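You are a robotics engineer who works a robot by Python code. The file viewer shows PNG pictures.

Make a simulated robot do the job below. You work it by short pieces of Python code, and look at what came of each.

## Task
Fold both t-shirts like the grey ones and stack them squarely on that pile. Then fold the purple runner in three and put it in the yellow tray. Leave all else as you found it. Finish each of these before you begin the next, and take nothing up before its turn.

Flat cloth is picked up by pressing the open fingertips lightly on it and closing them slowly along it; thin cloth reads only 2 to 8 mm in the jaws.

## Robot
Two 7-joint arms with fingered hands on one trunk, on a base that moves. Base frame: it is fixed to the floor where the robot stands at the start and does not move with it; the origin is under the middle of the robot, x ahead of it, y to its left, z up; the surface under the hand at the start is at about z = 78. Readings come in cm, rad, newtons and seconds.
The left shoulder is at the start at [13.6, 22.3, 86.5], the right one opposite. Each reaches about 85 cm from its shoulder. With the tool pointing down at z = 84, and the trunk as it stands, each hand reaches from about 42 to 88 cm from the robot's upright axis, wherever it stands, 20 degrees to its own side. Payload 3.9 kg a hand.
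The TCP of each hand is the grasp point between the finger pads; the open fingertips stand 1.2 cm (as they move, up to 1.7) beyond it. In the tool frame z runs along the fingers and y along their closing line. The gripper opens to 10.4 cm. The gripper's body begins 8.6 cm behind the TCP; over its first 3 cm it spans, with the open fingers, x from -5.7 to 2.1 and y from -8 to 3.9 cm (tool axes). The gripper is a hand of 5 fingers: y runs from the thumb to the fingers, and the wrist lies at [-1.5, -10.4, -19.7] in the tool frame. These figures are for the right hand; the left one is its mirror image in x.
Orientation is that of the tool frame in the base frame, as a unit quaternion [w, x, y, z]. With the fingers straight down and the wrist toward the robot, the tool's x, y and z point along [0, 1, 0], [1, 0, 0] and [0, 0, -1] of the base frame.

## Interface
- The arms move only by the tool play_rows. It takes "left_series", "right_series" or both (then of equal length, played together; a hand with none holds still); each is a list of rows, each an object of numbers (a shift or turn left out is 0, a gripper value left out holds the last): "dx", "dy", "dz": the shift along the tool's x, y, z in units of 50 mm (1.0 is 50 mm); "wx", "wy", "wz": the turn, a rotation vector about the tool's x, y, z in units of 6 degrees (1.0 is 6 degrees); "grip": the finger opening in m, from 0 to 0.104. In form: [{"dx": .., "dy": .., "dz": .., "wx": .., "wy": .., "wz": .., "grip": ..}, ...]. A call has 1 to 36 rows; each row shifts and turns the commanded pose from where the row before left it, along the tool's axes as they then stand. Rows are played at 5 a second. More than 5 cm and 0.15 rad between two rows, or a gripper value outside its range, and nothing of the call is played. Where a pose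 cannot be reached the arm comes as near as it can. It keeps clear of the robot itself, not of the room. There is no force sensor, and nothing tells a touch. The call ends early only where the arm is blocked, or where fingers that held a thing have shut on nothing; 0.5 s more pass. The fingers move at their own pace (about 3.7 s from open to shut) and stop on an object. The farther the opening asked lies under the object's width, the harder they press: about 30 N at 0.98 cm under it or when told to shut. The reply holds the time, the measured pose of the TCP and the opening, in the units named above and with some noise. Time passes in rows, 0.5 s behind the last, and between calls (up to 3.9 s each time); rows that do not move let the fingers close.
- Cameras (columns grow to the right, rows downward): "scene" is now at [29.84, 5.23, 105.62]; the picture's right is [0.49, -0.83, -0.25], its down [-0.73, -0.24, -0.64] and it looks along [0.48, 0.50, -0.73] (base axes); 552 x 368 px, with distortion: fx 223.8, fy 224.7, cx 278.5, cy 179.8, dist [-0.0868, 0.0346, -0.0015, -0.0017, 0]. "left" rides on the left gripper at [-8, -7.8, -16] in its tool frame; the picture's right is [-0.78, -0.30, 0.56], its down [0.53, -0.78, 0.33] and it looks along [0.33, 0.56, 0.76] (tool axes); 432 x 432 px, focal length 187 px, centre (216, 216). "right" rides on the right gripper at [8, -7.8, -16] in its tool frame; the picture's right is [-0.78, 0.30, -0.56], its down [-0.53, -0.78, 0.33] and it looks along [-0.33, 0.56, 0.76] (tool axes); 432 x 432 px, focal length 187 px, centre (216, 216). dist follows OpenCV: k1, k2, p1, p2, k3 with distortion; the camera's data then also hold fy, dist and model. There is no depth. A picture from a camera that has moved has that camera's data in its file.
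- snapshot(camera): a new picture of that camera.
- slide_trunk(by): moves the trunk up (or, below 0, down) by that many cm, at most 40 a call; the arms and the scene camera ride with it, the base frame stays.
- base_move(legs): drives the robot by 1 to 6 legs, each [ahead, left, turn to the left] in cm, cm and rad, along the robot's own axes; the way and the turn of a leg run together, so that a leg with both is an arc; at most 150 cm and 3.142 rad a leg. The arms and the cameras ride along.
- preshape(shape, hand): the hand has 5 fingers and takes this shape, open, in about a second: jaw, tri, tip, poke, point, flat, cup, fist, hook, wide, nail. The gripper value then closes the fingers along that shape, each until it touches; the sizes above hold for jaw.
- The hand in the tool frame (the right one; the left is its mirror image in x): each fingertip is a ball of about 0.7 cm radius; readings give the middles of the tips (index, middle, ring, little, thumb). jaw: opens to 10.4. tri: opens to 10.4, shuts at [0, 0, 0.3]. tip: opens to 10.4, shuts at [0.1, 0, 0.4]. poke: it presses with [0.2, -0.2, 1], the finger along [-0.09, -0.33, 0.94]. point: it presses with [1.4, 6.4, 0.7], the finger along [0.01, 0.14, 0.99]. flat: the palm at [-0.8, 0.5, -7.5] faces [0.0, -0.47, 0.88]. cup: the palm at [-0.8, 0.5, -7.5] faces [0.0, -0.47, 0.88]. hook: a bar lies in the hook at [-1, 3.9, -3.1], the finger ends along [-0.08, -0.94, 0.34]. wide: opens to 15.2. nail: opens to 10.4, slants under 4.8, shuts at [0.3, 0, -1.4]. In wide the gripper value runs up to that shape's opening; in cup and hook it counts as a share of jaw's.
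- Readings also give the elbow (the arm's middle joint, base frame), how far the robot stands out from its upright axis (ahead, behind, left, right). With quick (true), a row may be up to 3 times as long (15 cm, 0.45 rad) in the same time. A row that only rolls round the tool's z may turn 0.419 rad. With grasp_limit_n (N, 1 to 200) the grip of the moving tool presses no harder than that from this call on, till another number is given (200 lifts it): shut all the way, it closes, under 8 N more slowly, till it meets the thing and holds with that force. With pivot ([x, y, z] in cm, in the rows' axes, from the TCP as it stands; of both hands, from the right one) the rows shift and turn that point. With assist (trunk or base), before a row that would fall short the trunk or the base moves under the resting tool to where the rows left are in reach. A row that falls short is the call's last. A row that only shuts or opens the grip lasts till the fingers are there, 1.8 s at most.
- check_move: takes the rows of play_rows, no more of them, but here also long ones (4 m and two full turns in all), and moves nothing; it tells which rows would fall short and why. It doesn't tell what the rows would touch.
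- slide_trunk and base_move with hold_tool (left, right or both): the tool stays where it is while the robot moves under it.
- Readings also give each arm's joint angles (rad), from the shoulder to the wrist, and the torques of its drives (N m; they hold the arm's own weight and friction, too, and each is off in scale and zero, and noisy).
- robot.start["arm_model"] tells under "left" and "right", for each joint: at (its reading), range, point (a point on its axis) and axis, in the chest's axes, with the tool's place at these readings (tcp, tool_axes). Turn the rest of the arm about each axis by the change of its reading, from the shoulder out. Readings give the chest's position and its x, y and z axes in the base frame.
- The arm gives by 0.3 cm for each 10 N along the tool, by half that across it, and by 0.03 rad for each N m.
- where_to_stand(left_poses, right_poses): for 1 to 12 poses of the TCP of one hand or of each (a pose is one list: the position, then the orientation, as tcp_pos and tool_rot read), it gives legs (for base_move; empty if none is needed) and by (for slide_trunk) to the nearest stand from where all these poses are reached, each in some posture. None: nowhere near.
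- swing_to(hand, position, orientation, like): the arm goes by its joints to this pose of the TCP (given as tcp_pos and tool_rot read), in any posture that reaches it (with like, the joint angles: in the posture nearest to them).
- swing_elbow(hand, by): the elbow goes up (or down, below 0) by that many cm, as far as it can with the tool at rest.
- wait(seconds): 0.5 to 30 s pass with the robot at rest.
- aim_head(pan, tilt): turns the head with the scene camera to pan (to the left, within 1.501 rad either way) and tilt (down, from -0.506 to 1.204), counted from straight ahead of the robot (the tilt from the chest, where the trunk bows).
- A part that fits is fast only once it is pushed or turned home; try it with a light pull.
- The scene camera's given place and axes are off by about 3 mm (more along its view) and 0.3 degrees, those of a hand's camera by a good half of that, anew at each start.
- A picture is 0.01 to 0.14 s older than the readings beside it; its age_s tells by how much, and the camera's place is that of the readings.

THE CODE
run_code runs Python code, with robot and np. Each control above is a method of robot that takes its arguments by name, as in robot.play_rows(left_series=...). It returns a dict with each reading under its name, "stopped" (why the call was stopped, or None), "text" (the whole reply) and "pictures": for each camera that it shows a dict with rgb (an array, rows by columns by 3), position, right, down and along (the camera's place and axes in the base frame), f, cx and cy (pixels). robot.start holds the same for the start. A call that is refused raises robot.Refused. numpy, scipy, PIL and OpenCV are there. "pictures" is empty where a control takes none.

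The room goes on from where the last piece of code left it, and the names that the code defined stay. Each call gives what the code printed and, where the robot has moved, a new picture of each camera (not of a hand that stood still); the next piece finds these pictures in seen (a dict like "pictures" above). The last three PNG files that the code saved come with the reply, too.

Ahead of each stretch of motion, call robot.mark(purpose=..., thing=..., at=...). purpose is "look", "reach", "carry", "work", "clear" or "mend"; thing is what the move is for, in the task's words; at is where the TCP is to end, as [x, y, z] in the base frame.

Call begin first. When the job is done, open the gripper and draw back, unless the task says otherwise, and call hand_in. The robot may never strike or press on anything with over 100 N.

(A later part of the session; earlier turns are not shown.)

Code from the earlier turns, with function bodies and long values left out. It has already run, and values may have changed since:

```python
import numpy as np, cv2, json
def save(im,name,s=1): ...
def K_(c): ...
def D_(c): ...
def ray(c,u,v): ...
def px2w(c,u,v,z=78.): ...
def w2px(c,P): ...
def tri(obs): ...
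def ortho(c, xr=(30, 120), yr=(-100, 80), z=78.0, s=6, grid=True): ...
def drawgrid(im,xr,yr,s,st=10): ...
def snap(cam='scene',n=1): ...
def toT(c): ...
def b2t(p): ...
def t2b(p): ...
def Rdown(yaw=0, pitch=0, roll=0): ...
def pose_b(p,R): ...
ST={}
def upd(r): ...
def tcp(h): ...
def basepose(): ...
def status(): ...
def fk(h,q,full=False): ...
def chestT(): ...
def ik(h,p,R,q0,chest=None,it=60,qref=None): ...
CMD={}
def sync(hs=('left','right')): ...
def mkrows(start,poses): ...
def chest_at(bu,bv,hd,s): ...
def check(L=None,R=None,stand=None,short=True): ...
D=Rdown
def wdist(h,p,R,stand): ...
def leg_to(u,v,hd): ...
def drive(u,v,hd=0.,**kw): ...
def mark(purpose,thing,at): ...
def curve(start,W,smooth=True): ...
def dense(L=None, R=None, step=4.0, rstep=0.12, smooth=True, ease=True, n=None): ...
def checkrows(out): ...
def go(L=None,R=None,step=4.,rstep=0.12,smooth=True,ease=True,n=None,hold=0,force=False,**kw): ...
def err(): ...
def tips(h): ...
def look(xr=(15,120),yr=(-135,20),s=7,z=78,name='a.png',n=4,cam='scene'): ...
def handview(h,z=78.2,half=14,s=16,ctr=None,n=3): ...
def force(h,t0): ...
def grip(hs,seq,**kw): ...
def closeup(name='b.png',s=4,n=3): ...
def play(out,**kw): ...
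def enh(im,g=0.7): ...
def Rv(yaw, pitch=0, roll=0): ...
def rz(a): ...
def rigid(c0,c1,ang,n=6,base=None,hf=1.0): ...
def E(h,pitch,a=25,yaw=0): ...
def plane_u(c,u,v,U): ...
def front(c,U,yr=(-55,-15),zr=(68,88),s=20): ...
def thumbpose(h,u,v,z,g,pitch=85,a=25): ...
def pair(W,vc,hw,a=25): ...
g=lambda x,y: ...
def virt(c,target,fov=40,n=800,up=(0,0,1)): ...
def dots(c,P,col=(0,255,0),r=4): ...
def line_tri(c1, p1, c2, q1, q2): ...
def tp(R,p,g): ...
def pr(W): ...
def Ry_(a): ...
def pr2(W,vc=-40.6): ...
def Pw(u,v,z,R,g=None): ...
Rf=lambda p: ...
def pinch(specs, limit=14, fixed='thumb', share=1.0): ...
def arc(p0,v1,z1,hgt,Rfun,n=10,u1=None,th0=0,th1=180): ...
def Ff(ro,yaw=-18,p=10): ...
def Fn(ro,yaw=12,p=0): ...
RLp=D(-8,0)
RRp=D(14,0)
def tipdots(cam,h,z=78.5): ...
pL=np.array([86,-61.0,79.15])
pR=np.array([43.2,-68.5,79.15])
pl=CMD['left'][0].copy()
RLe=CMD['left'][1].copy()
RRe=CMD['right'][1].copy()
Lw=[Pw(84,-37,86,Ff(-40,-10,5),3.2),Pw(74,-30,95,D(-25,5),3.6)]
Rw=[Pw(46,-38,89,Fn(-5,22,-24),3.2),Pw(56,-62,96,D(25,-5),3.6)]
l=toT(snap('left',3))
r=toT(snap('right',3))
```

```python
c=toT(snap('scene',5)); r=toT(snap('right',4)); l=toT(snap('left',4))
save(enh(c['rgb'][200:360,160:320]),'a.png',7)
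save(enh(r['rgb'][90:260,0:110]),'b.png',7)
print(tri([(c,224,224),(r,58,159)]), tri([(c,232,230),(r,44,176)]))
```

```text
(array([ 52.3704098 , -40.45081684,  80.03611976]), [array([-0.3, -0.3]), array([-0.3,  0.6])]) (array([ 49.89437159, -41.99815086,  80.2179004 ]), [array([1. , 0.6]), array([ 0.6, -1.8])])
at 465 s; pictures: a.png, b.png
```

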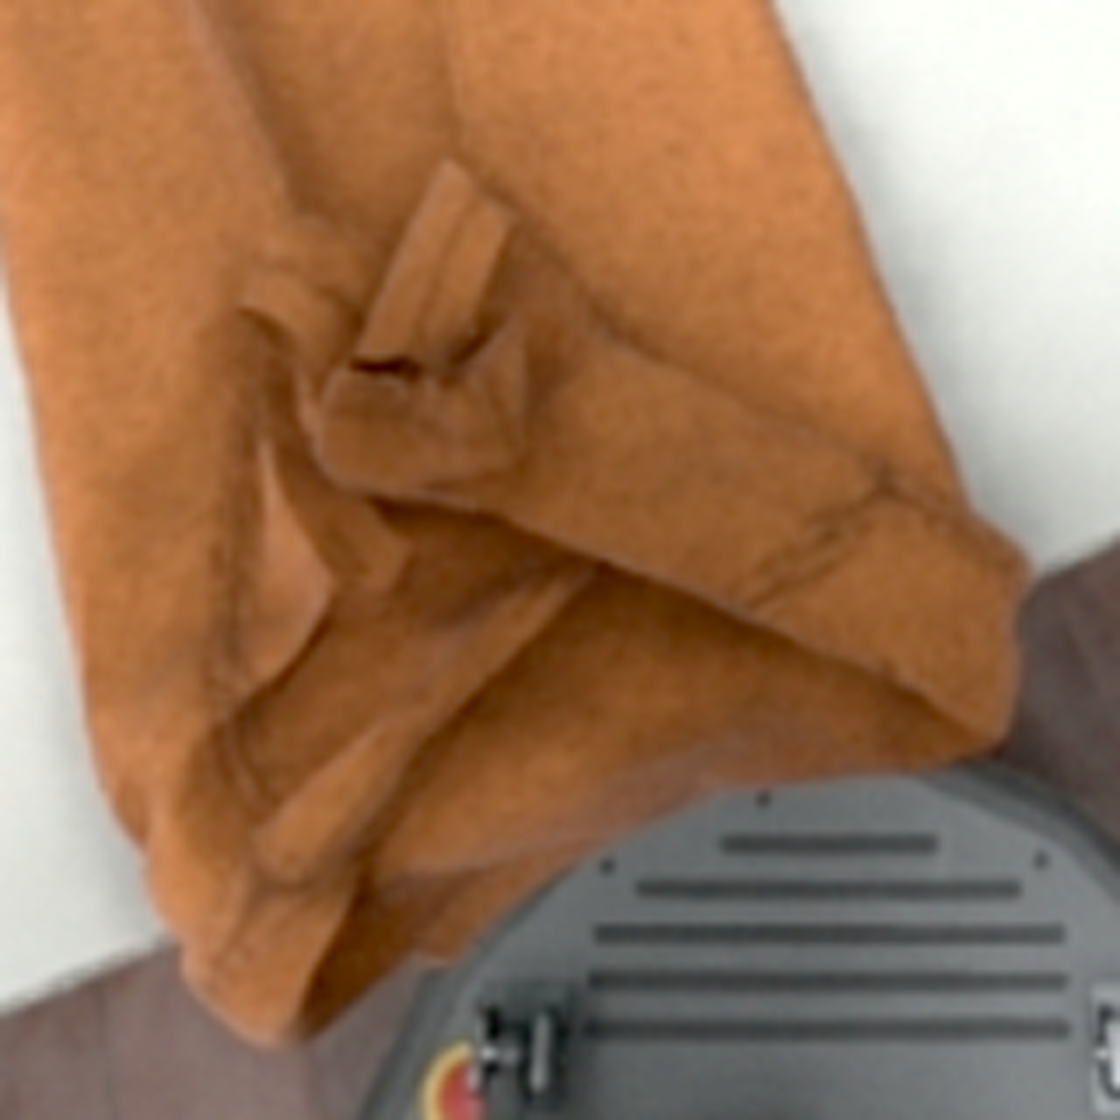

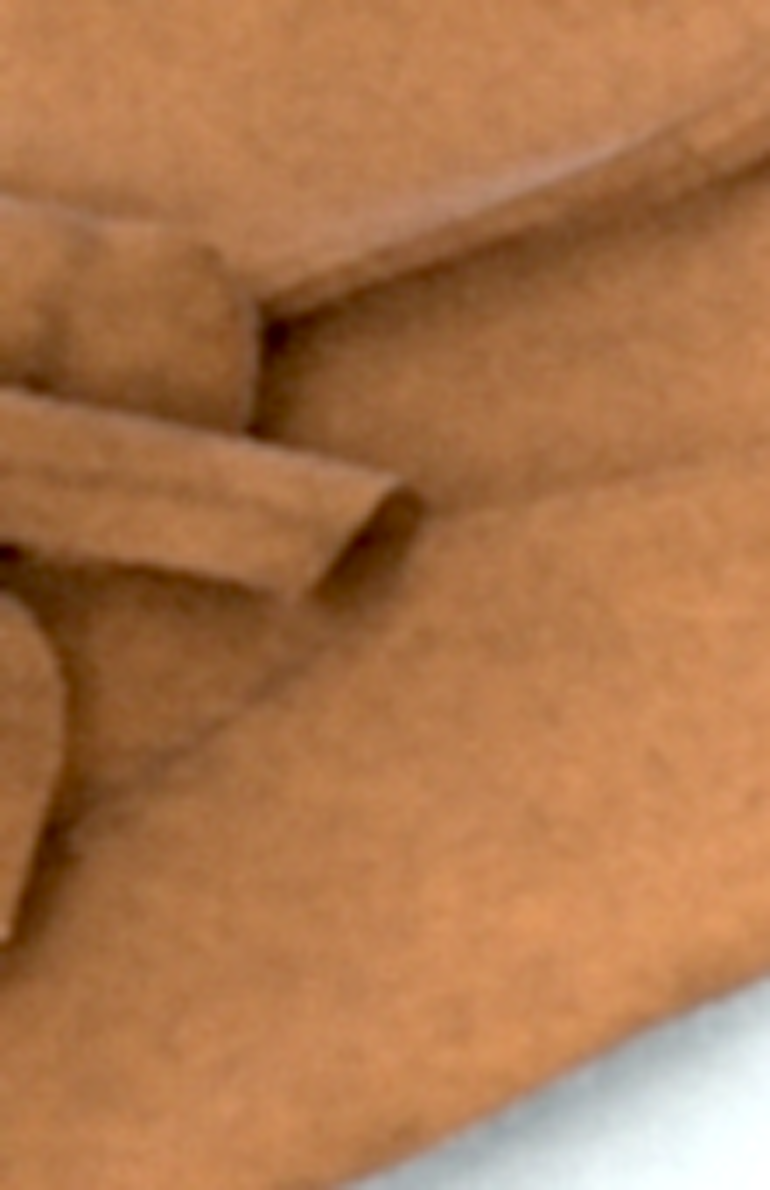

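```python
mark('reach','orange t-shirt',(87.5,-39.5,79.4))
drive(15,-39.5,0.0)
sync()
RLp=D(-18,0); RRp=D(18,0)
pL=np.array([87.6,-29.0,79.5]); pR=np.array([87.8,-49.8,79.4])
Lw=[(pL+[-5,4,9],RLp,3.8),(pL+[0,0,3.2],RLp,3.8)]; Rw=[(pR+[-5,-1,9],RRp,3.8),(pR+[0,0,3.2],RRp,3.8)]
print(check(Lw+[(pL,RLp)],Rw+[(pR,RRp)]))
status()
look((25,100),(-75,-10),s=13,z=79.0,name='a.png')
```

```text
every row is in reach
t 467.0 stopped None base [ 1.4965e+01 -3.9142e+01  6.0000e-03] chest [ 16.3 -39.3 107.2] bow 8.5 trunk [-18.9, 20.2] out [58.0, 42.0, 59.0, 48.0] head [-0.002, 0.798]
left [66.79 -8.97 94.97] z [ 0.09 -0.01 -1.  ] y [ 0.99 -0.05  0.09] grip 3.53 elbow [ 32.  13. 110.] q [ 1.96  1.23 -1.62  2.03  1.21 -1.16  0.82]
right [ 62.17 -45.38  95.98] z [-0.06 -0.07 -1.  ] y [ 0.68  0.73 -0.09] grip 3.43 elbow [ 47. -80. 109.] q [ 1.79  0.67 -1.34  1.93  1.47 -1.31  0.47]
at 467 s; pictures: scene, right, left, a.png
```

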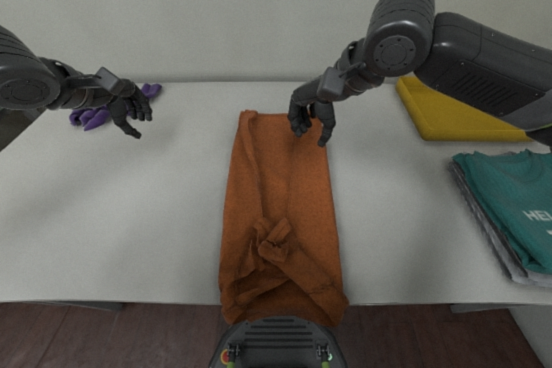

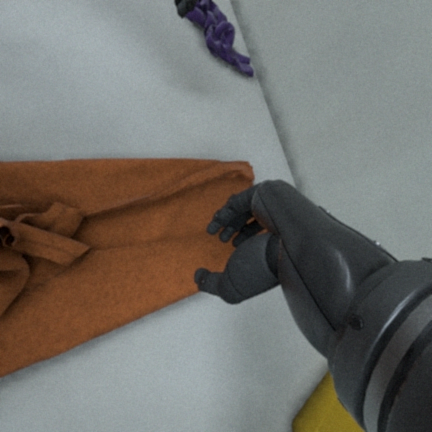

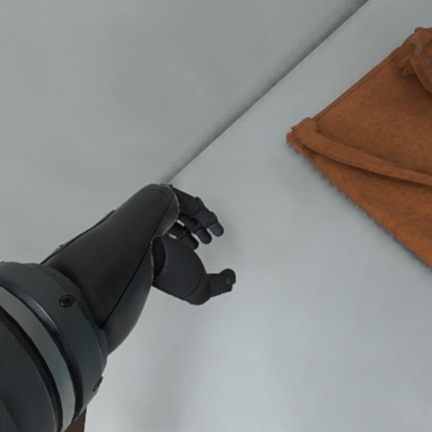

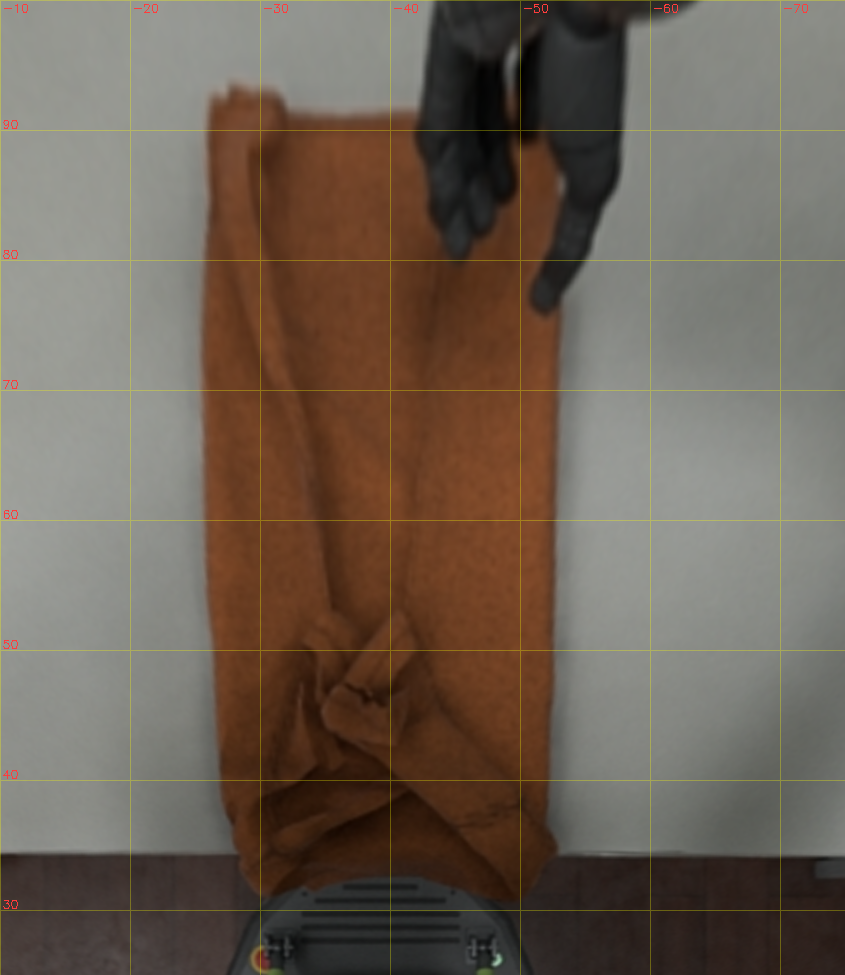

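```python
go(Lw,Rw,step=4)
status()
l=toT(snap('left',3)); r=toT(snap('right',3))
a=tipdots(l,'left',79)[560:1400,560:1400]; b=tipdots(r,'right',79)[560:1400,330:1170]
save(np.concatenate([a,b],1),'a.png')
```

```text
t 470.4 stopped None base [ 1.4960e+01 -3.9151e+01  6.0000e-03] chest [ 16.5 -39.4 107.2] bow 8.6 trunk [-18.9, 20.2] out [79.0, 42.0, 37.0, 38.0] head [-0.002, 0.798]
left [ 87.6  -29.05  82.61] z [-0.  0. -1.] y [ 0.95 -0.31 -0.  ] grip 3.71 elbow [ 52.  -9. 105.] q [ 1.67  0.3  -1.63  0.9   1.36 -0.87  0.37]
right [ 87.8  -49.82  82.65] z [ 0.  0. -1.] y [0.95 0.31 0.  ] grip 3.67 elbow [ 52. -70. 103.] q [ 1.59  0.32 -1.43  0.92  1.2  -0.95  0.35]
at 470 s; pictures: scene, right, left, a.png
```

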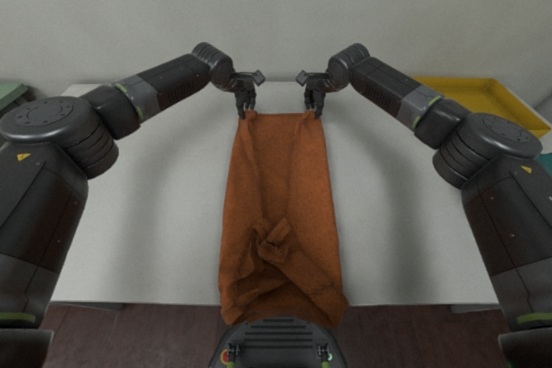

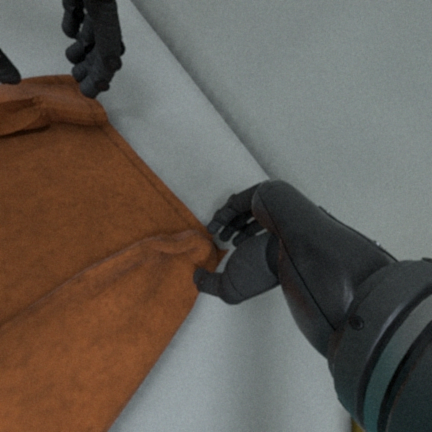

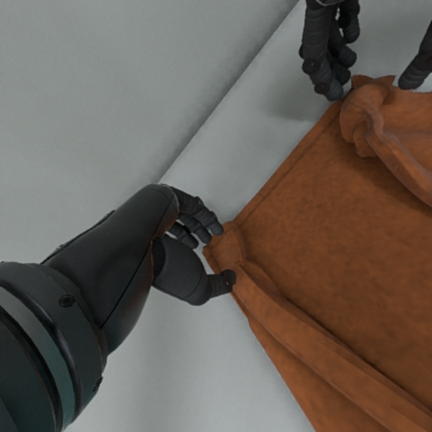

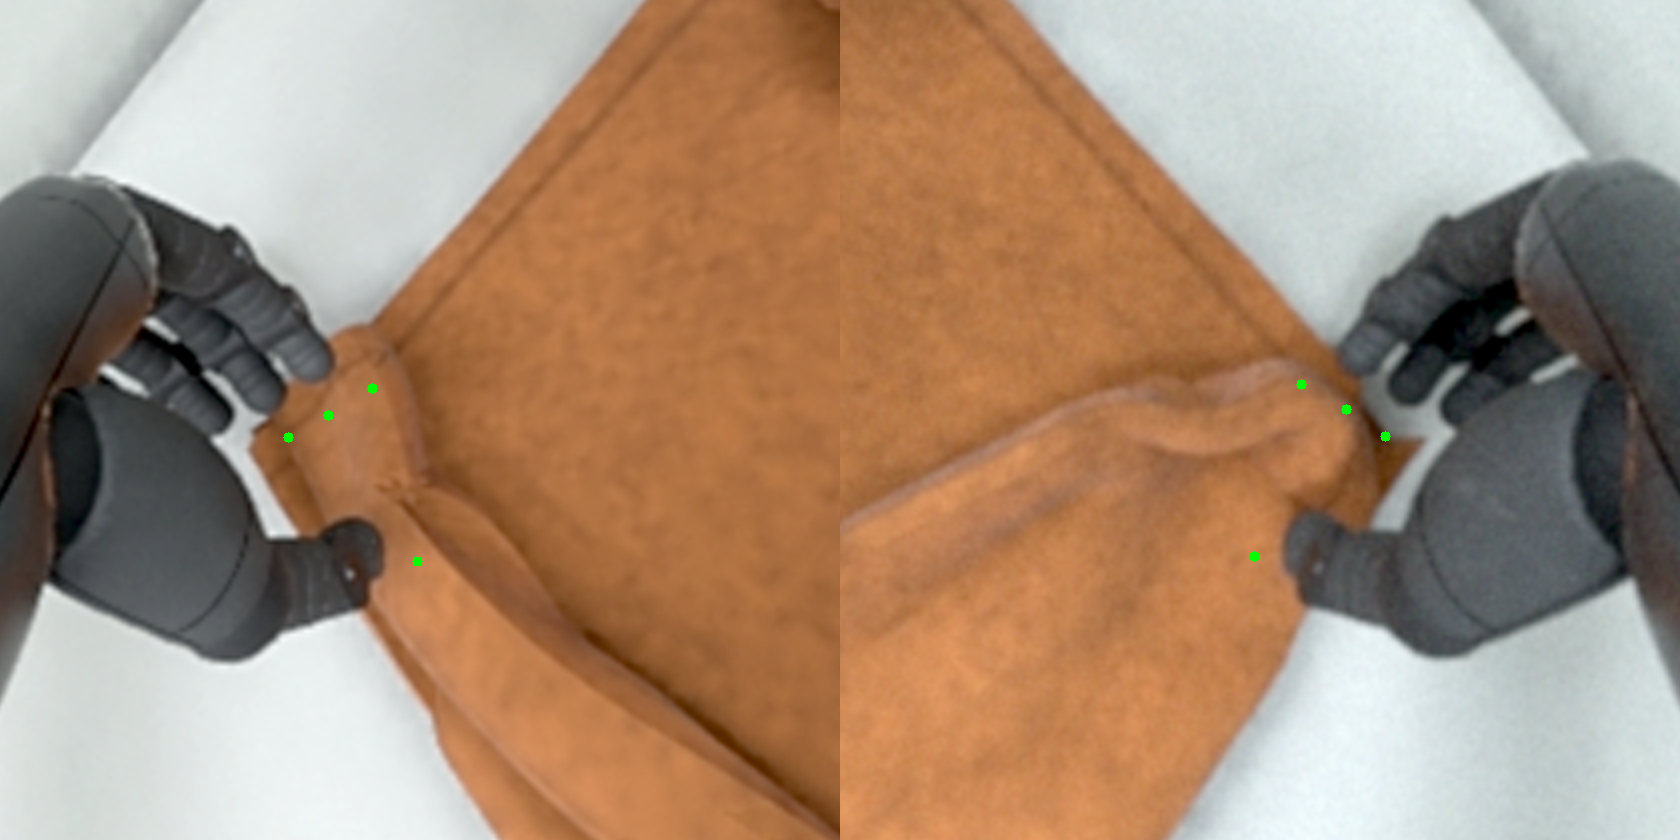

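```python
pL=np.array([87.5,-29.5,79.5]); pR=np.array([87.3,-49.7,79.4])
go([(pL,RLp,4.0)],[(pR,RRp,4.0)],step=1.0)
err()
pinch({'left':(pL,RLp,4.0),'right':(pR,RRp,4.0)},fixed='thumb',share=0.7,limit=15)
status()
mark('work','orange t-shirt',(34,-39.5,82))
go([Pw(86,-29.3,82,D(-18,2)),Pw(84,-29.2,87,D(-18,8))],[Pw(85.9,-49.9,82,D(18,2)),Pw(84,-50,87,D(18,8))],step=2)
status()
l=toT(snap('left',3)); r=toT(snap('right',3))
save(enh(np.concatenate([l['rgb'],r['rgb']],1)),'b.png',2)
```

```text
left meas [ 87.52 -29.36  79.8 ] meas-cmd [0.02 0.14 0.3 ] rot 0.003 grip 4.03
right meas [ 87.34 -49.7   79.56] meas-cmd [ 0.04 -0.    0.16] rot 0.007 grip 3.88
t 474.8 stopped None base [ 1.4960e+01 -3.9151e+01  6.0000e-03] chest [ 16.4 -39.4 107.2] bow 8.6 trunk [-18.9, 20.2] out [77.0, 42.0, 38.0, 39.0] head [-0.002, 0.798]
left [ 86.7  -29.23  79.78] z [ 0. -0. -1.] y [ 0.95 -0.31  0.  ] grip 0.84 elbow [ 51.  -8. 104.] q [ 1.62  0.32 -1.64  0.95  1.3  -0.83  0.43]
right [ 86.4  -49.98  79.53] z [ 0.01  0.   -1.  ] y [0.95 0.31 0.01] grip 1.12 elbow [ 51. -71. 101.] q [ 1.53  0.35 -1.44  0.99  1.14 -0.92  0.41]
t 476.8 stopped None base [ 1.4960e+01 -3.9151e+01  6.0000e-03] chest [ 16.4 -39.4 107.2] bow 8.6 trunk [-18.9, 20.2] out [74.0, 42.0, 43.0, 44.0] head [-0.002, 0.798]
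left [ 83.97 -29.11  86.97] z [ 0.13 -0.04 -0.99] y [ 0.94 -0.31  0.14] grip 0.45 elbow [ 50.  -3. 107.] q [ 1.74  0.5  -1.65  1.32  1.13 -0.85  0.7 ]
right [ 83.98 -50.05  87.07] z [ 0.13  0.04 -0.99] y [0.94 0.3  0.14] grip 1.01 elbow [ 50. -76. 104.] q [ 1.61  0.52 -1.43  1.34  1.03 -0.96  0.62]
at 477 s; pictures: scene, right, left, b.png
```

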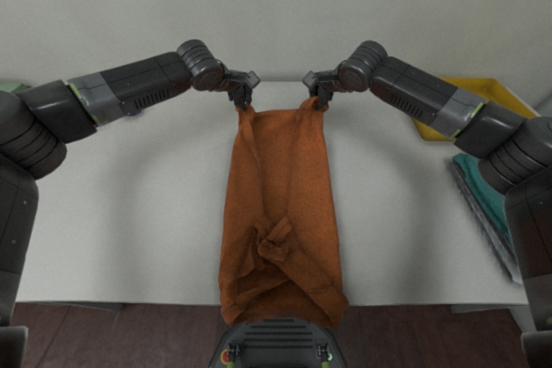

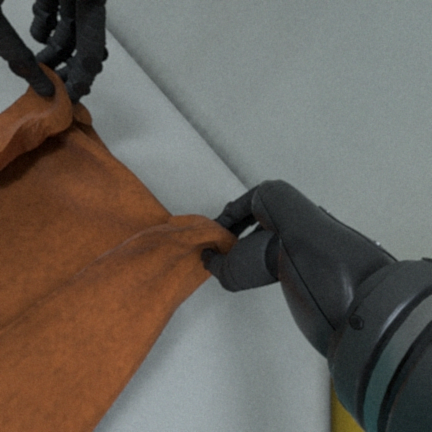

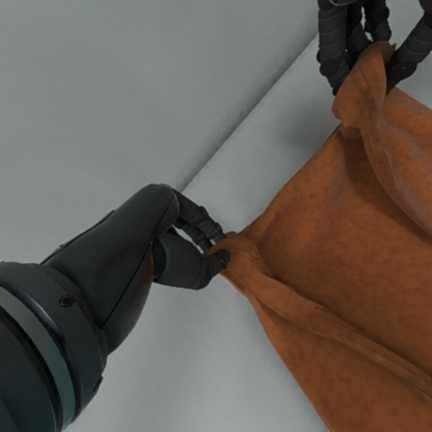

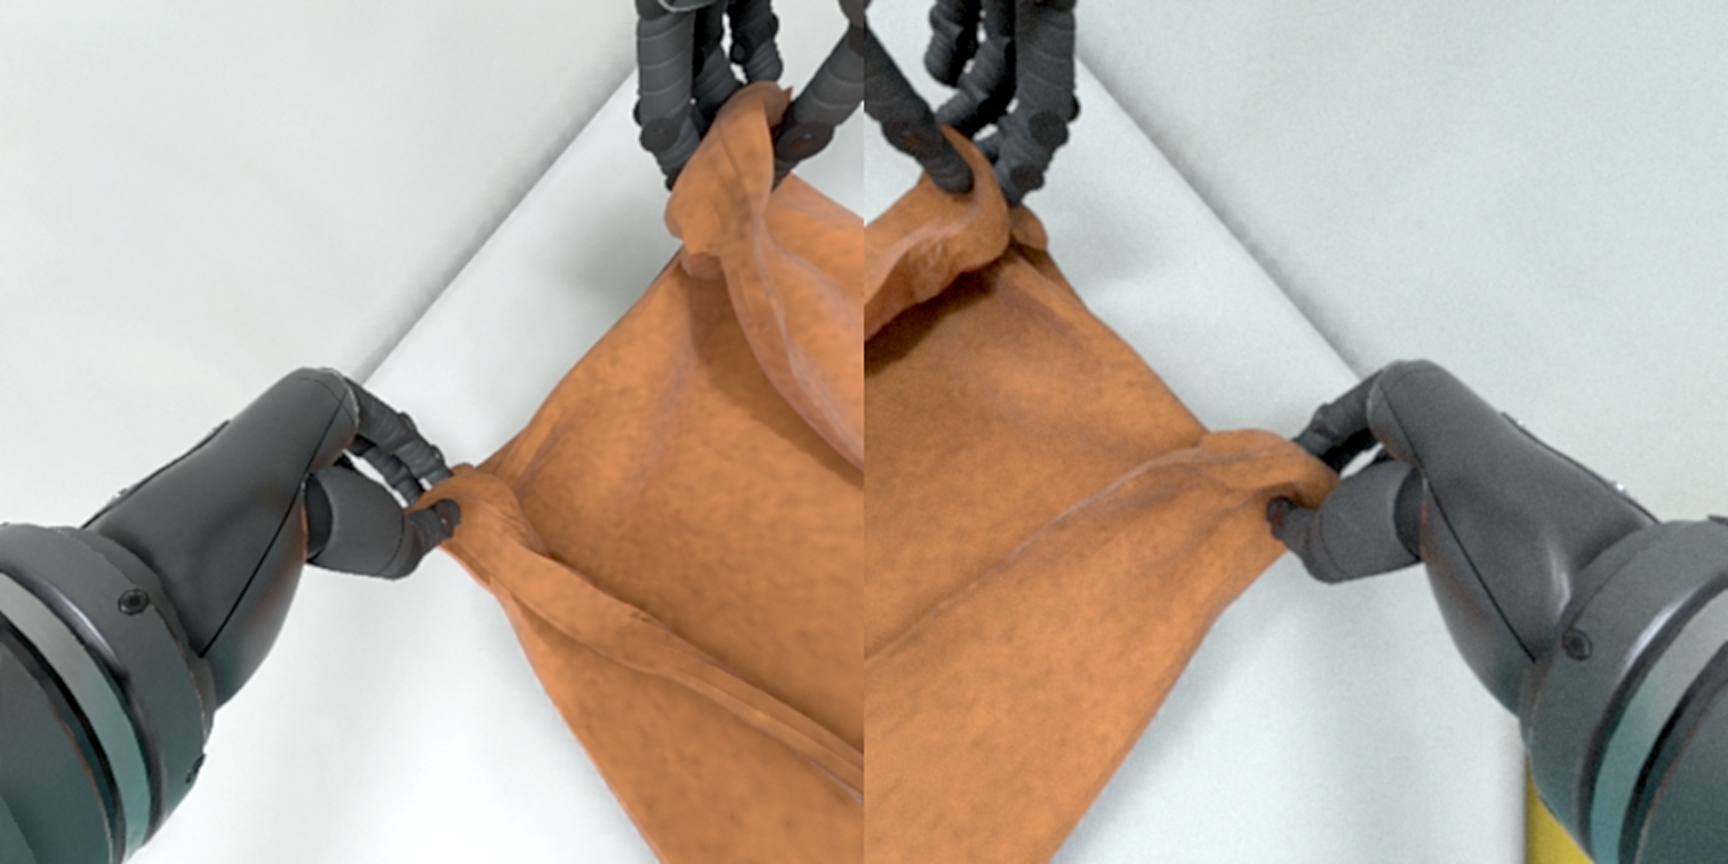

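```python
vc=-39.4; hw=10.7
def prE(W,vc,hw,a=18):
    return ([Pw(u,vc+hw,z,E('left',p,a,0)) for u,z,p in W],[Pw(u,vc-hw,z,E('right',p,a,0)) for u,z,p in W])
print(np.round(E('left',30,18,0).T,2))
Lw=[Pw(81,vc+10.5,91.5,D(-12,18)@Ry_(-8)),Pw(78,vc+hw,94.5,E('left',30,18,0))]
Rw=[Pw(81,vc-10.6,91.5,D(12,18)@Ry_(8)),Pw(78,vc-hw,94.5,E('right',30,18,0))]
print(check(Lw,Rw))
L3,R3=prE([(42,94.5,30),(38,89,55),(34.5,83,80)],vc,hw)
print(check(L3,R3,stand=(-21,-39.3,0,18.9)))
```

```text
[[ 0.15  0.95 -0.27]
 [ 0.87  0.    0.5 ]
 [ 0.48 -0.31 -0.82]]
every row is in reach
every row is in reach
at 477 s; pictures: scene
```

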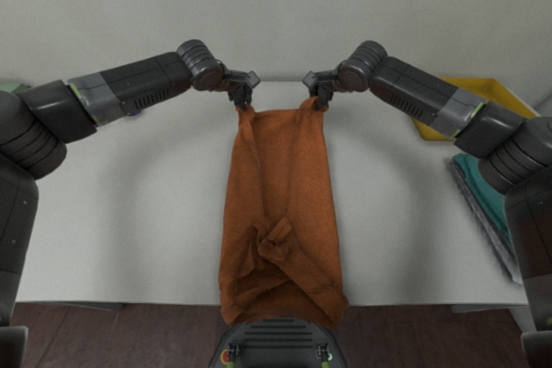

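```python
go(Lw,Rw,step=3)
status()
el=[ST['r'][k] for k in ST['r'] if 'elbow' in k] if isinstance(ST,dict) and 'r' in ST else None
drive(-20,-39.2,0.0)
sync()
status()
look((20,100),(-75,-10),s=12,z=79.0,name='a.png')
```

```text
t 479.4 stopped None base [ 1.4960e+01 -3.9151e+01  6.0000e-03] chest [ 16.4 -39.4 107.1] bow 8.6 trunk [-18.9, 20.2] out [67.0, 42.0, 51.0, 51.0] head [-0.002, 0.798]
left [ 77.99 -28.65  94.52] z [ 0.47 -0.3  -0.83] y [ 0.87 -0.    0.5 ] grip 0.45 elbow [ 44.   5. 104.] q [ 1.62  0.79 -1.48  1.9   0.44 -0.92  1.5 ]
right [ 77.98 -50.15  94.56] z [ 0.47  0.31 -0.82] y [0.87 0.   0.5 ] grip 0.77 elbow [ 44. -83. 100.] q [ 1.44  0.78 -1.26  1.92  0.44 -0.97  1.36]
t 482.0 stopped None base [-1.9887e+01 -3.9486e+01  4.0000e-03] chest [-18.2 -39.4 107.1] bow 8.7 trunk [-18.8, 20.3] out [67.0, 42.0, 51.0, 51.0] head [-0.002, 0.798]
left [ 43.53 -28.97  94.27] z [ 0.47 -0.31 -0.83] y [ 0.87 -0.01  0.49] grip 0.45 elbow [ 10.   5. 104.] q [ 1.62  0.79 -1.48  1.9   0.44 -0.91  1.5 ]
right [ 43.48 -50.41  94.34] z [ 0.47  0.31 -0.83] y [0.87 0.   0.5 ] grip 0.66 elbow [  9. -83. 100.] q [ 1.44  0.78 -1.26  1.91  0.44 -0.97  1.36]
at 483 s; pictures: scene, right, left, a.png
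```

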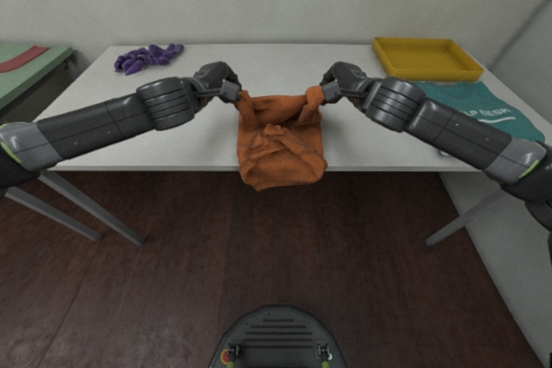

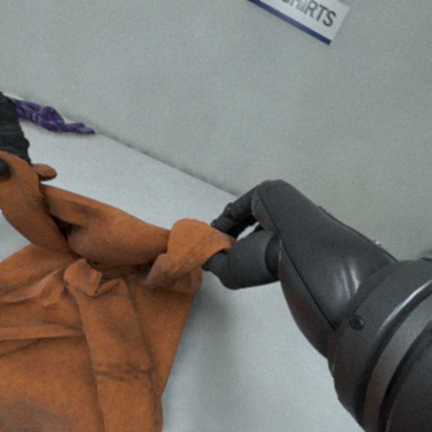

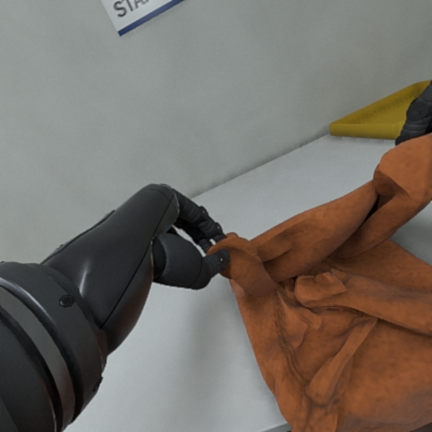

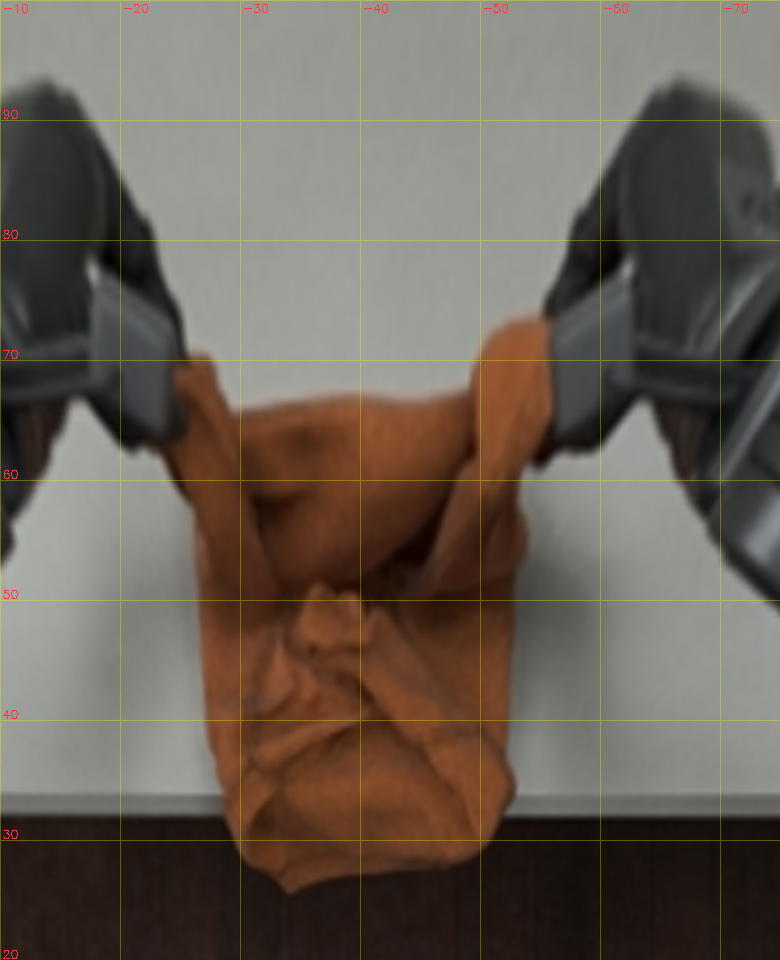

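```python
c=toT(snap('scene',5)); r=toT(snap('right',4)); l=toT(snap('left',4))
save(enh(c['rgb'][70:205,205:365]),'a.png',7)
save(enh(np.concatenate([l['rgb'][130:432,190:432],r['rgb'][130:432,0:242]],1)),'b.png',3)
save(enh(np.array(front(c,32,(-55,-25),(66,98),20))),'c.png')
```

```text
at 483 s; pictures: a.png, b.png, c.png
```

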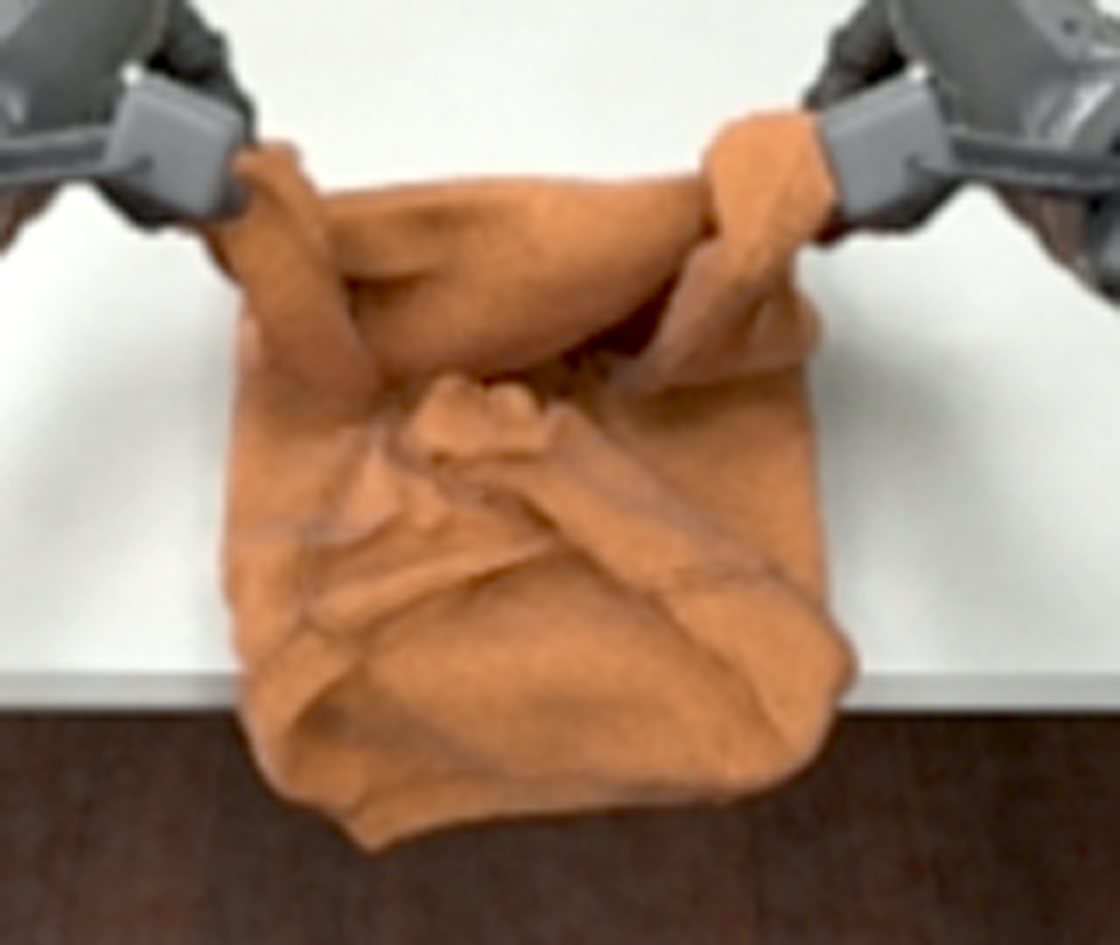

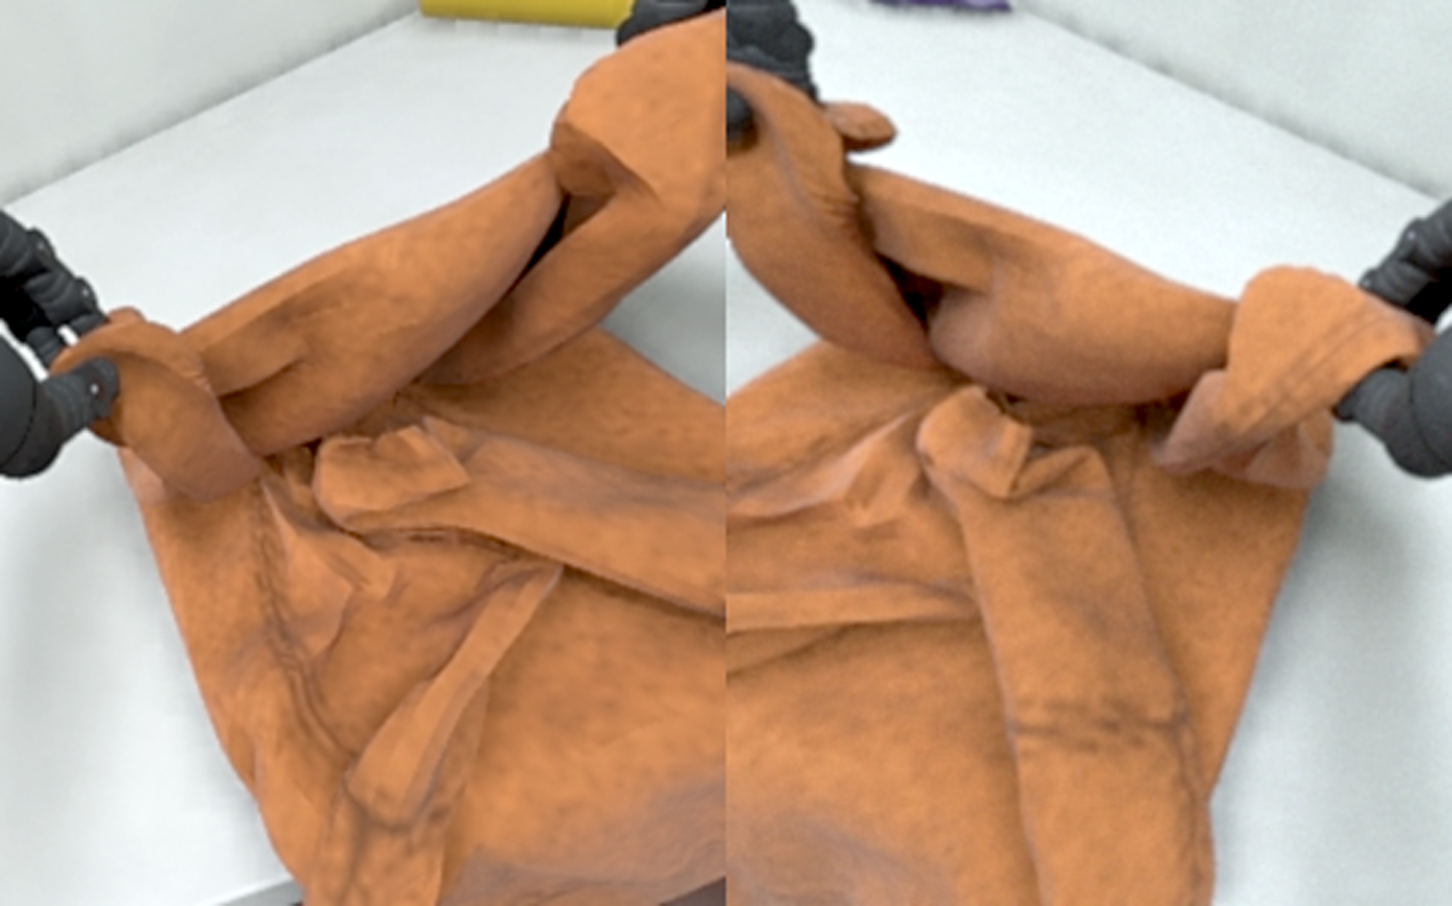

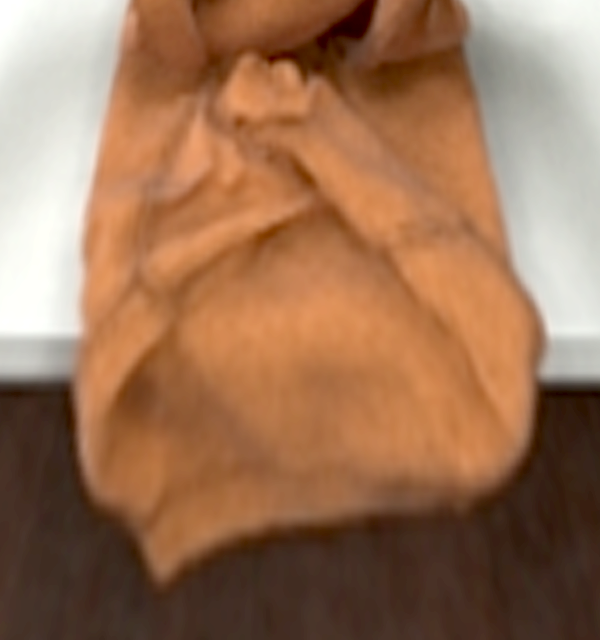

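```python
vc=-39.5
Lw=[Pw(42,vc+12,94,E('left',45,14,0)),Pw(40.5,vc+13.2,93,E('left',62,10,0))]
Rw=[Pw(42,vc-12,94,E('right',45,14,0)),Pw(40.5,vc-13.2,93,E('right',62,10,0))]
go(Lw,Rw,step=1.5)
status()
c=toT(snap('scene',5)); r=toT(snap('right',4)); l=toT(snap('left',4))
save(enh(c['rgb'][70:205,205:365]),'a.png',7)
save(enh(np.concatenate([l['rgb'][130:432,190:432],r['rgb'][130:432,0:242]],1)),'b.png',3)
```

```text
t 485.3 stopped None base [-1.9918e+01 -3.9483e+01  4.0000e-03] chest [-18.4 -39.4 107.1] bow 8.6 trunk [-18.8, 20.3] out [62.0, 42.0, 52.0, 52.0] head [-0.002, 0.798]
left [ 40.31 -26.24  93.12] z [ 0.87 -0.18 -0.46] y [0.47 0.   0.88] grip 0.45 elbow [ 6.  6. 96.] q [ 1.25  0.85 -1.48  2.06 -0.63 -1.1   1.84]
right [ 40.37 -52.79  93.06] z [ 0.87  0.17 -0.46] y [0.46 0.   0.89] grip 0.66 elbow [  4. -85.  93.] q [ 1.06  0.83 -1.25  2.06 -0.64 -1.02  1.71]
at 486 s; pictures: scene, right, left, a.png, b.png
```

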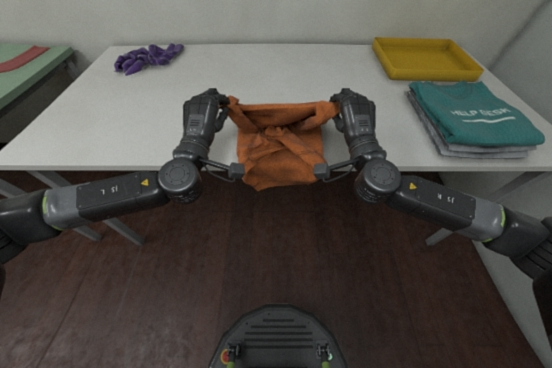

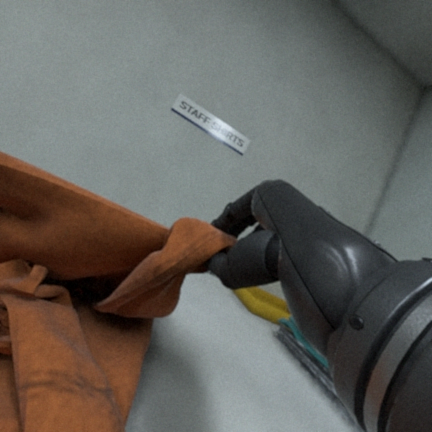

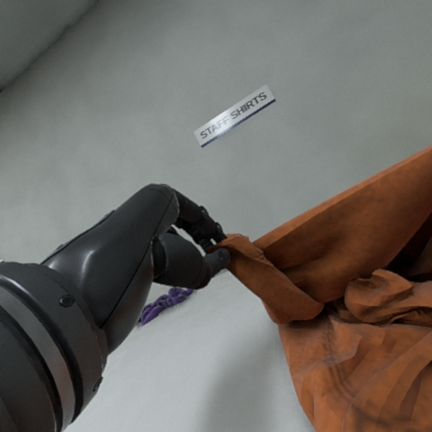

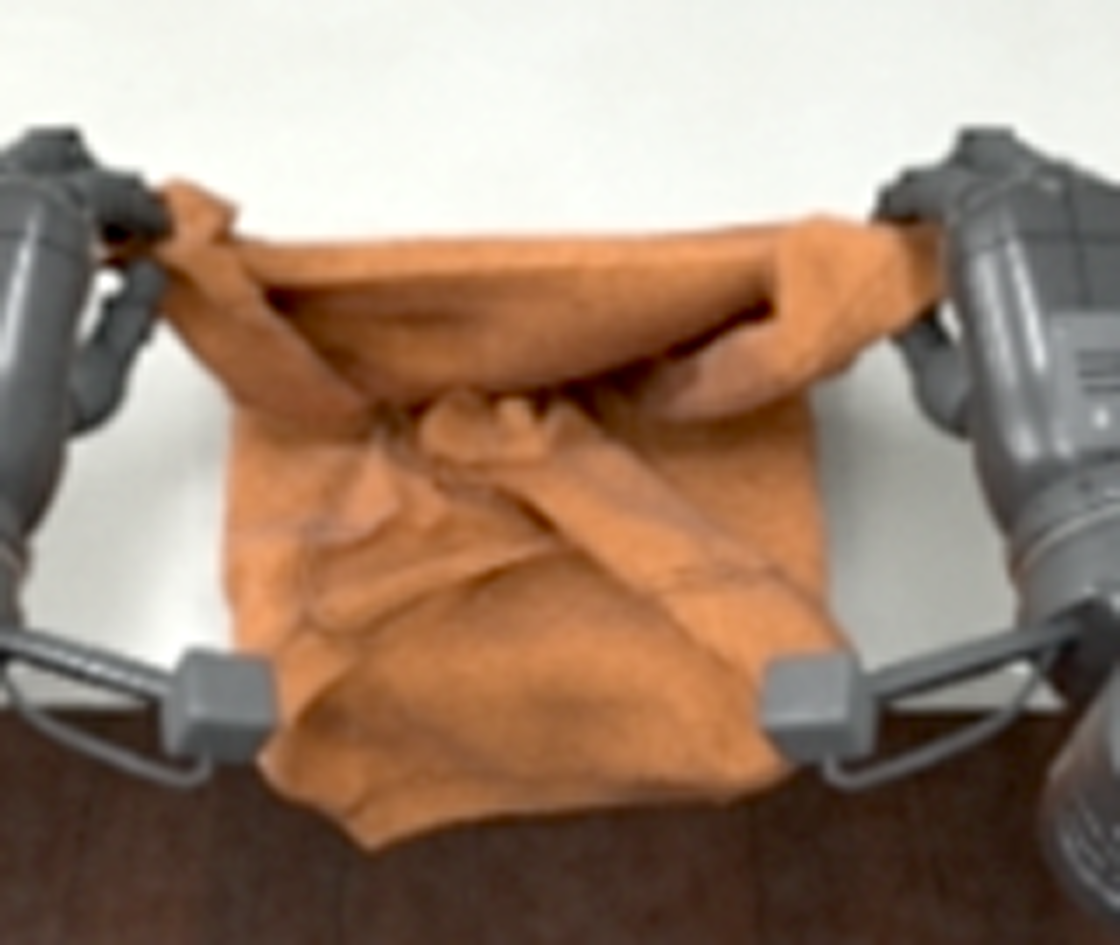

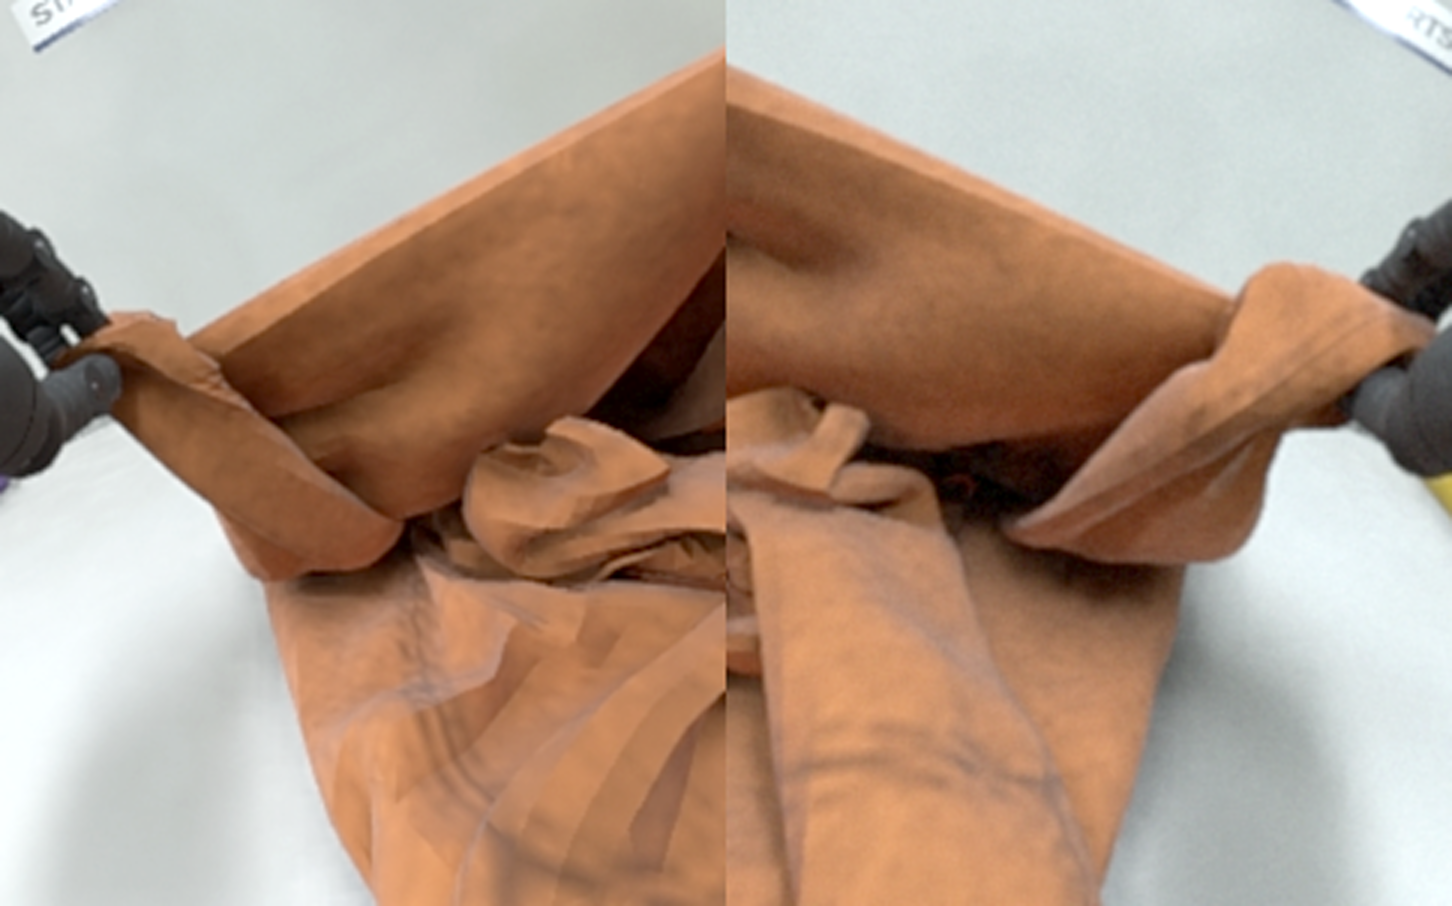

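```python
Lw=[Pw(38.5,vc+13.2,89.5,E('left',72,12,0)),Pw(36.5,vc+12.8,85,E('left',84,15,0))]
Rw=[Pw(38.5,vc-13.2,89.5,E('right',72,12,0)),Pw(36.5,vc-12.8,85,E('right',84,15,0))]
print(check(Lw,Rw))
go(Lw,Rw,step=1.8)
status()
c=toT(snap('scene',5)); r=toT(snap('right',4)); l=toT(snap('left',4))
save(enh(c['rgb'][70:205,205:365]),'b.png',7)
look((20,75),(-65,-15),s=16,z=80.0,name='a.png')
```

```text
every row is in reach
t 487.9 stopped None base [-1.9918e+01 -3.9483e+01  4.0000e-03] chest [-18.5 -39.4 107.1] bow 8.6 trunk [-18.8, 20.3] out [58.0, 42.0, 50.0, 51.0] head [-0.002, 0.798]
left [ 36.29 -26.69  85.07] z [ 0.96 -0.26 -0.1 ] y [0.1 0.  1. ] grip 0.45 elbow [ 4.  4. 90.] q [ 0.98  0.76 -1.6   1.76 -1.47 -1.28  2.33]
right [ 36.31 -52.29  85.08] z [ 0.96  0.26 -0.1 ] y [0.1  0.   0.99] grip 0.59 elbow [  1. -83.  87.] q [ 0.8   0.76 -1.36  1.76 -1.57 -1.14  2.32]
at 488 s; pictures: scene, right, left, b.png, a.png
```

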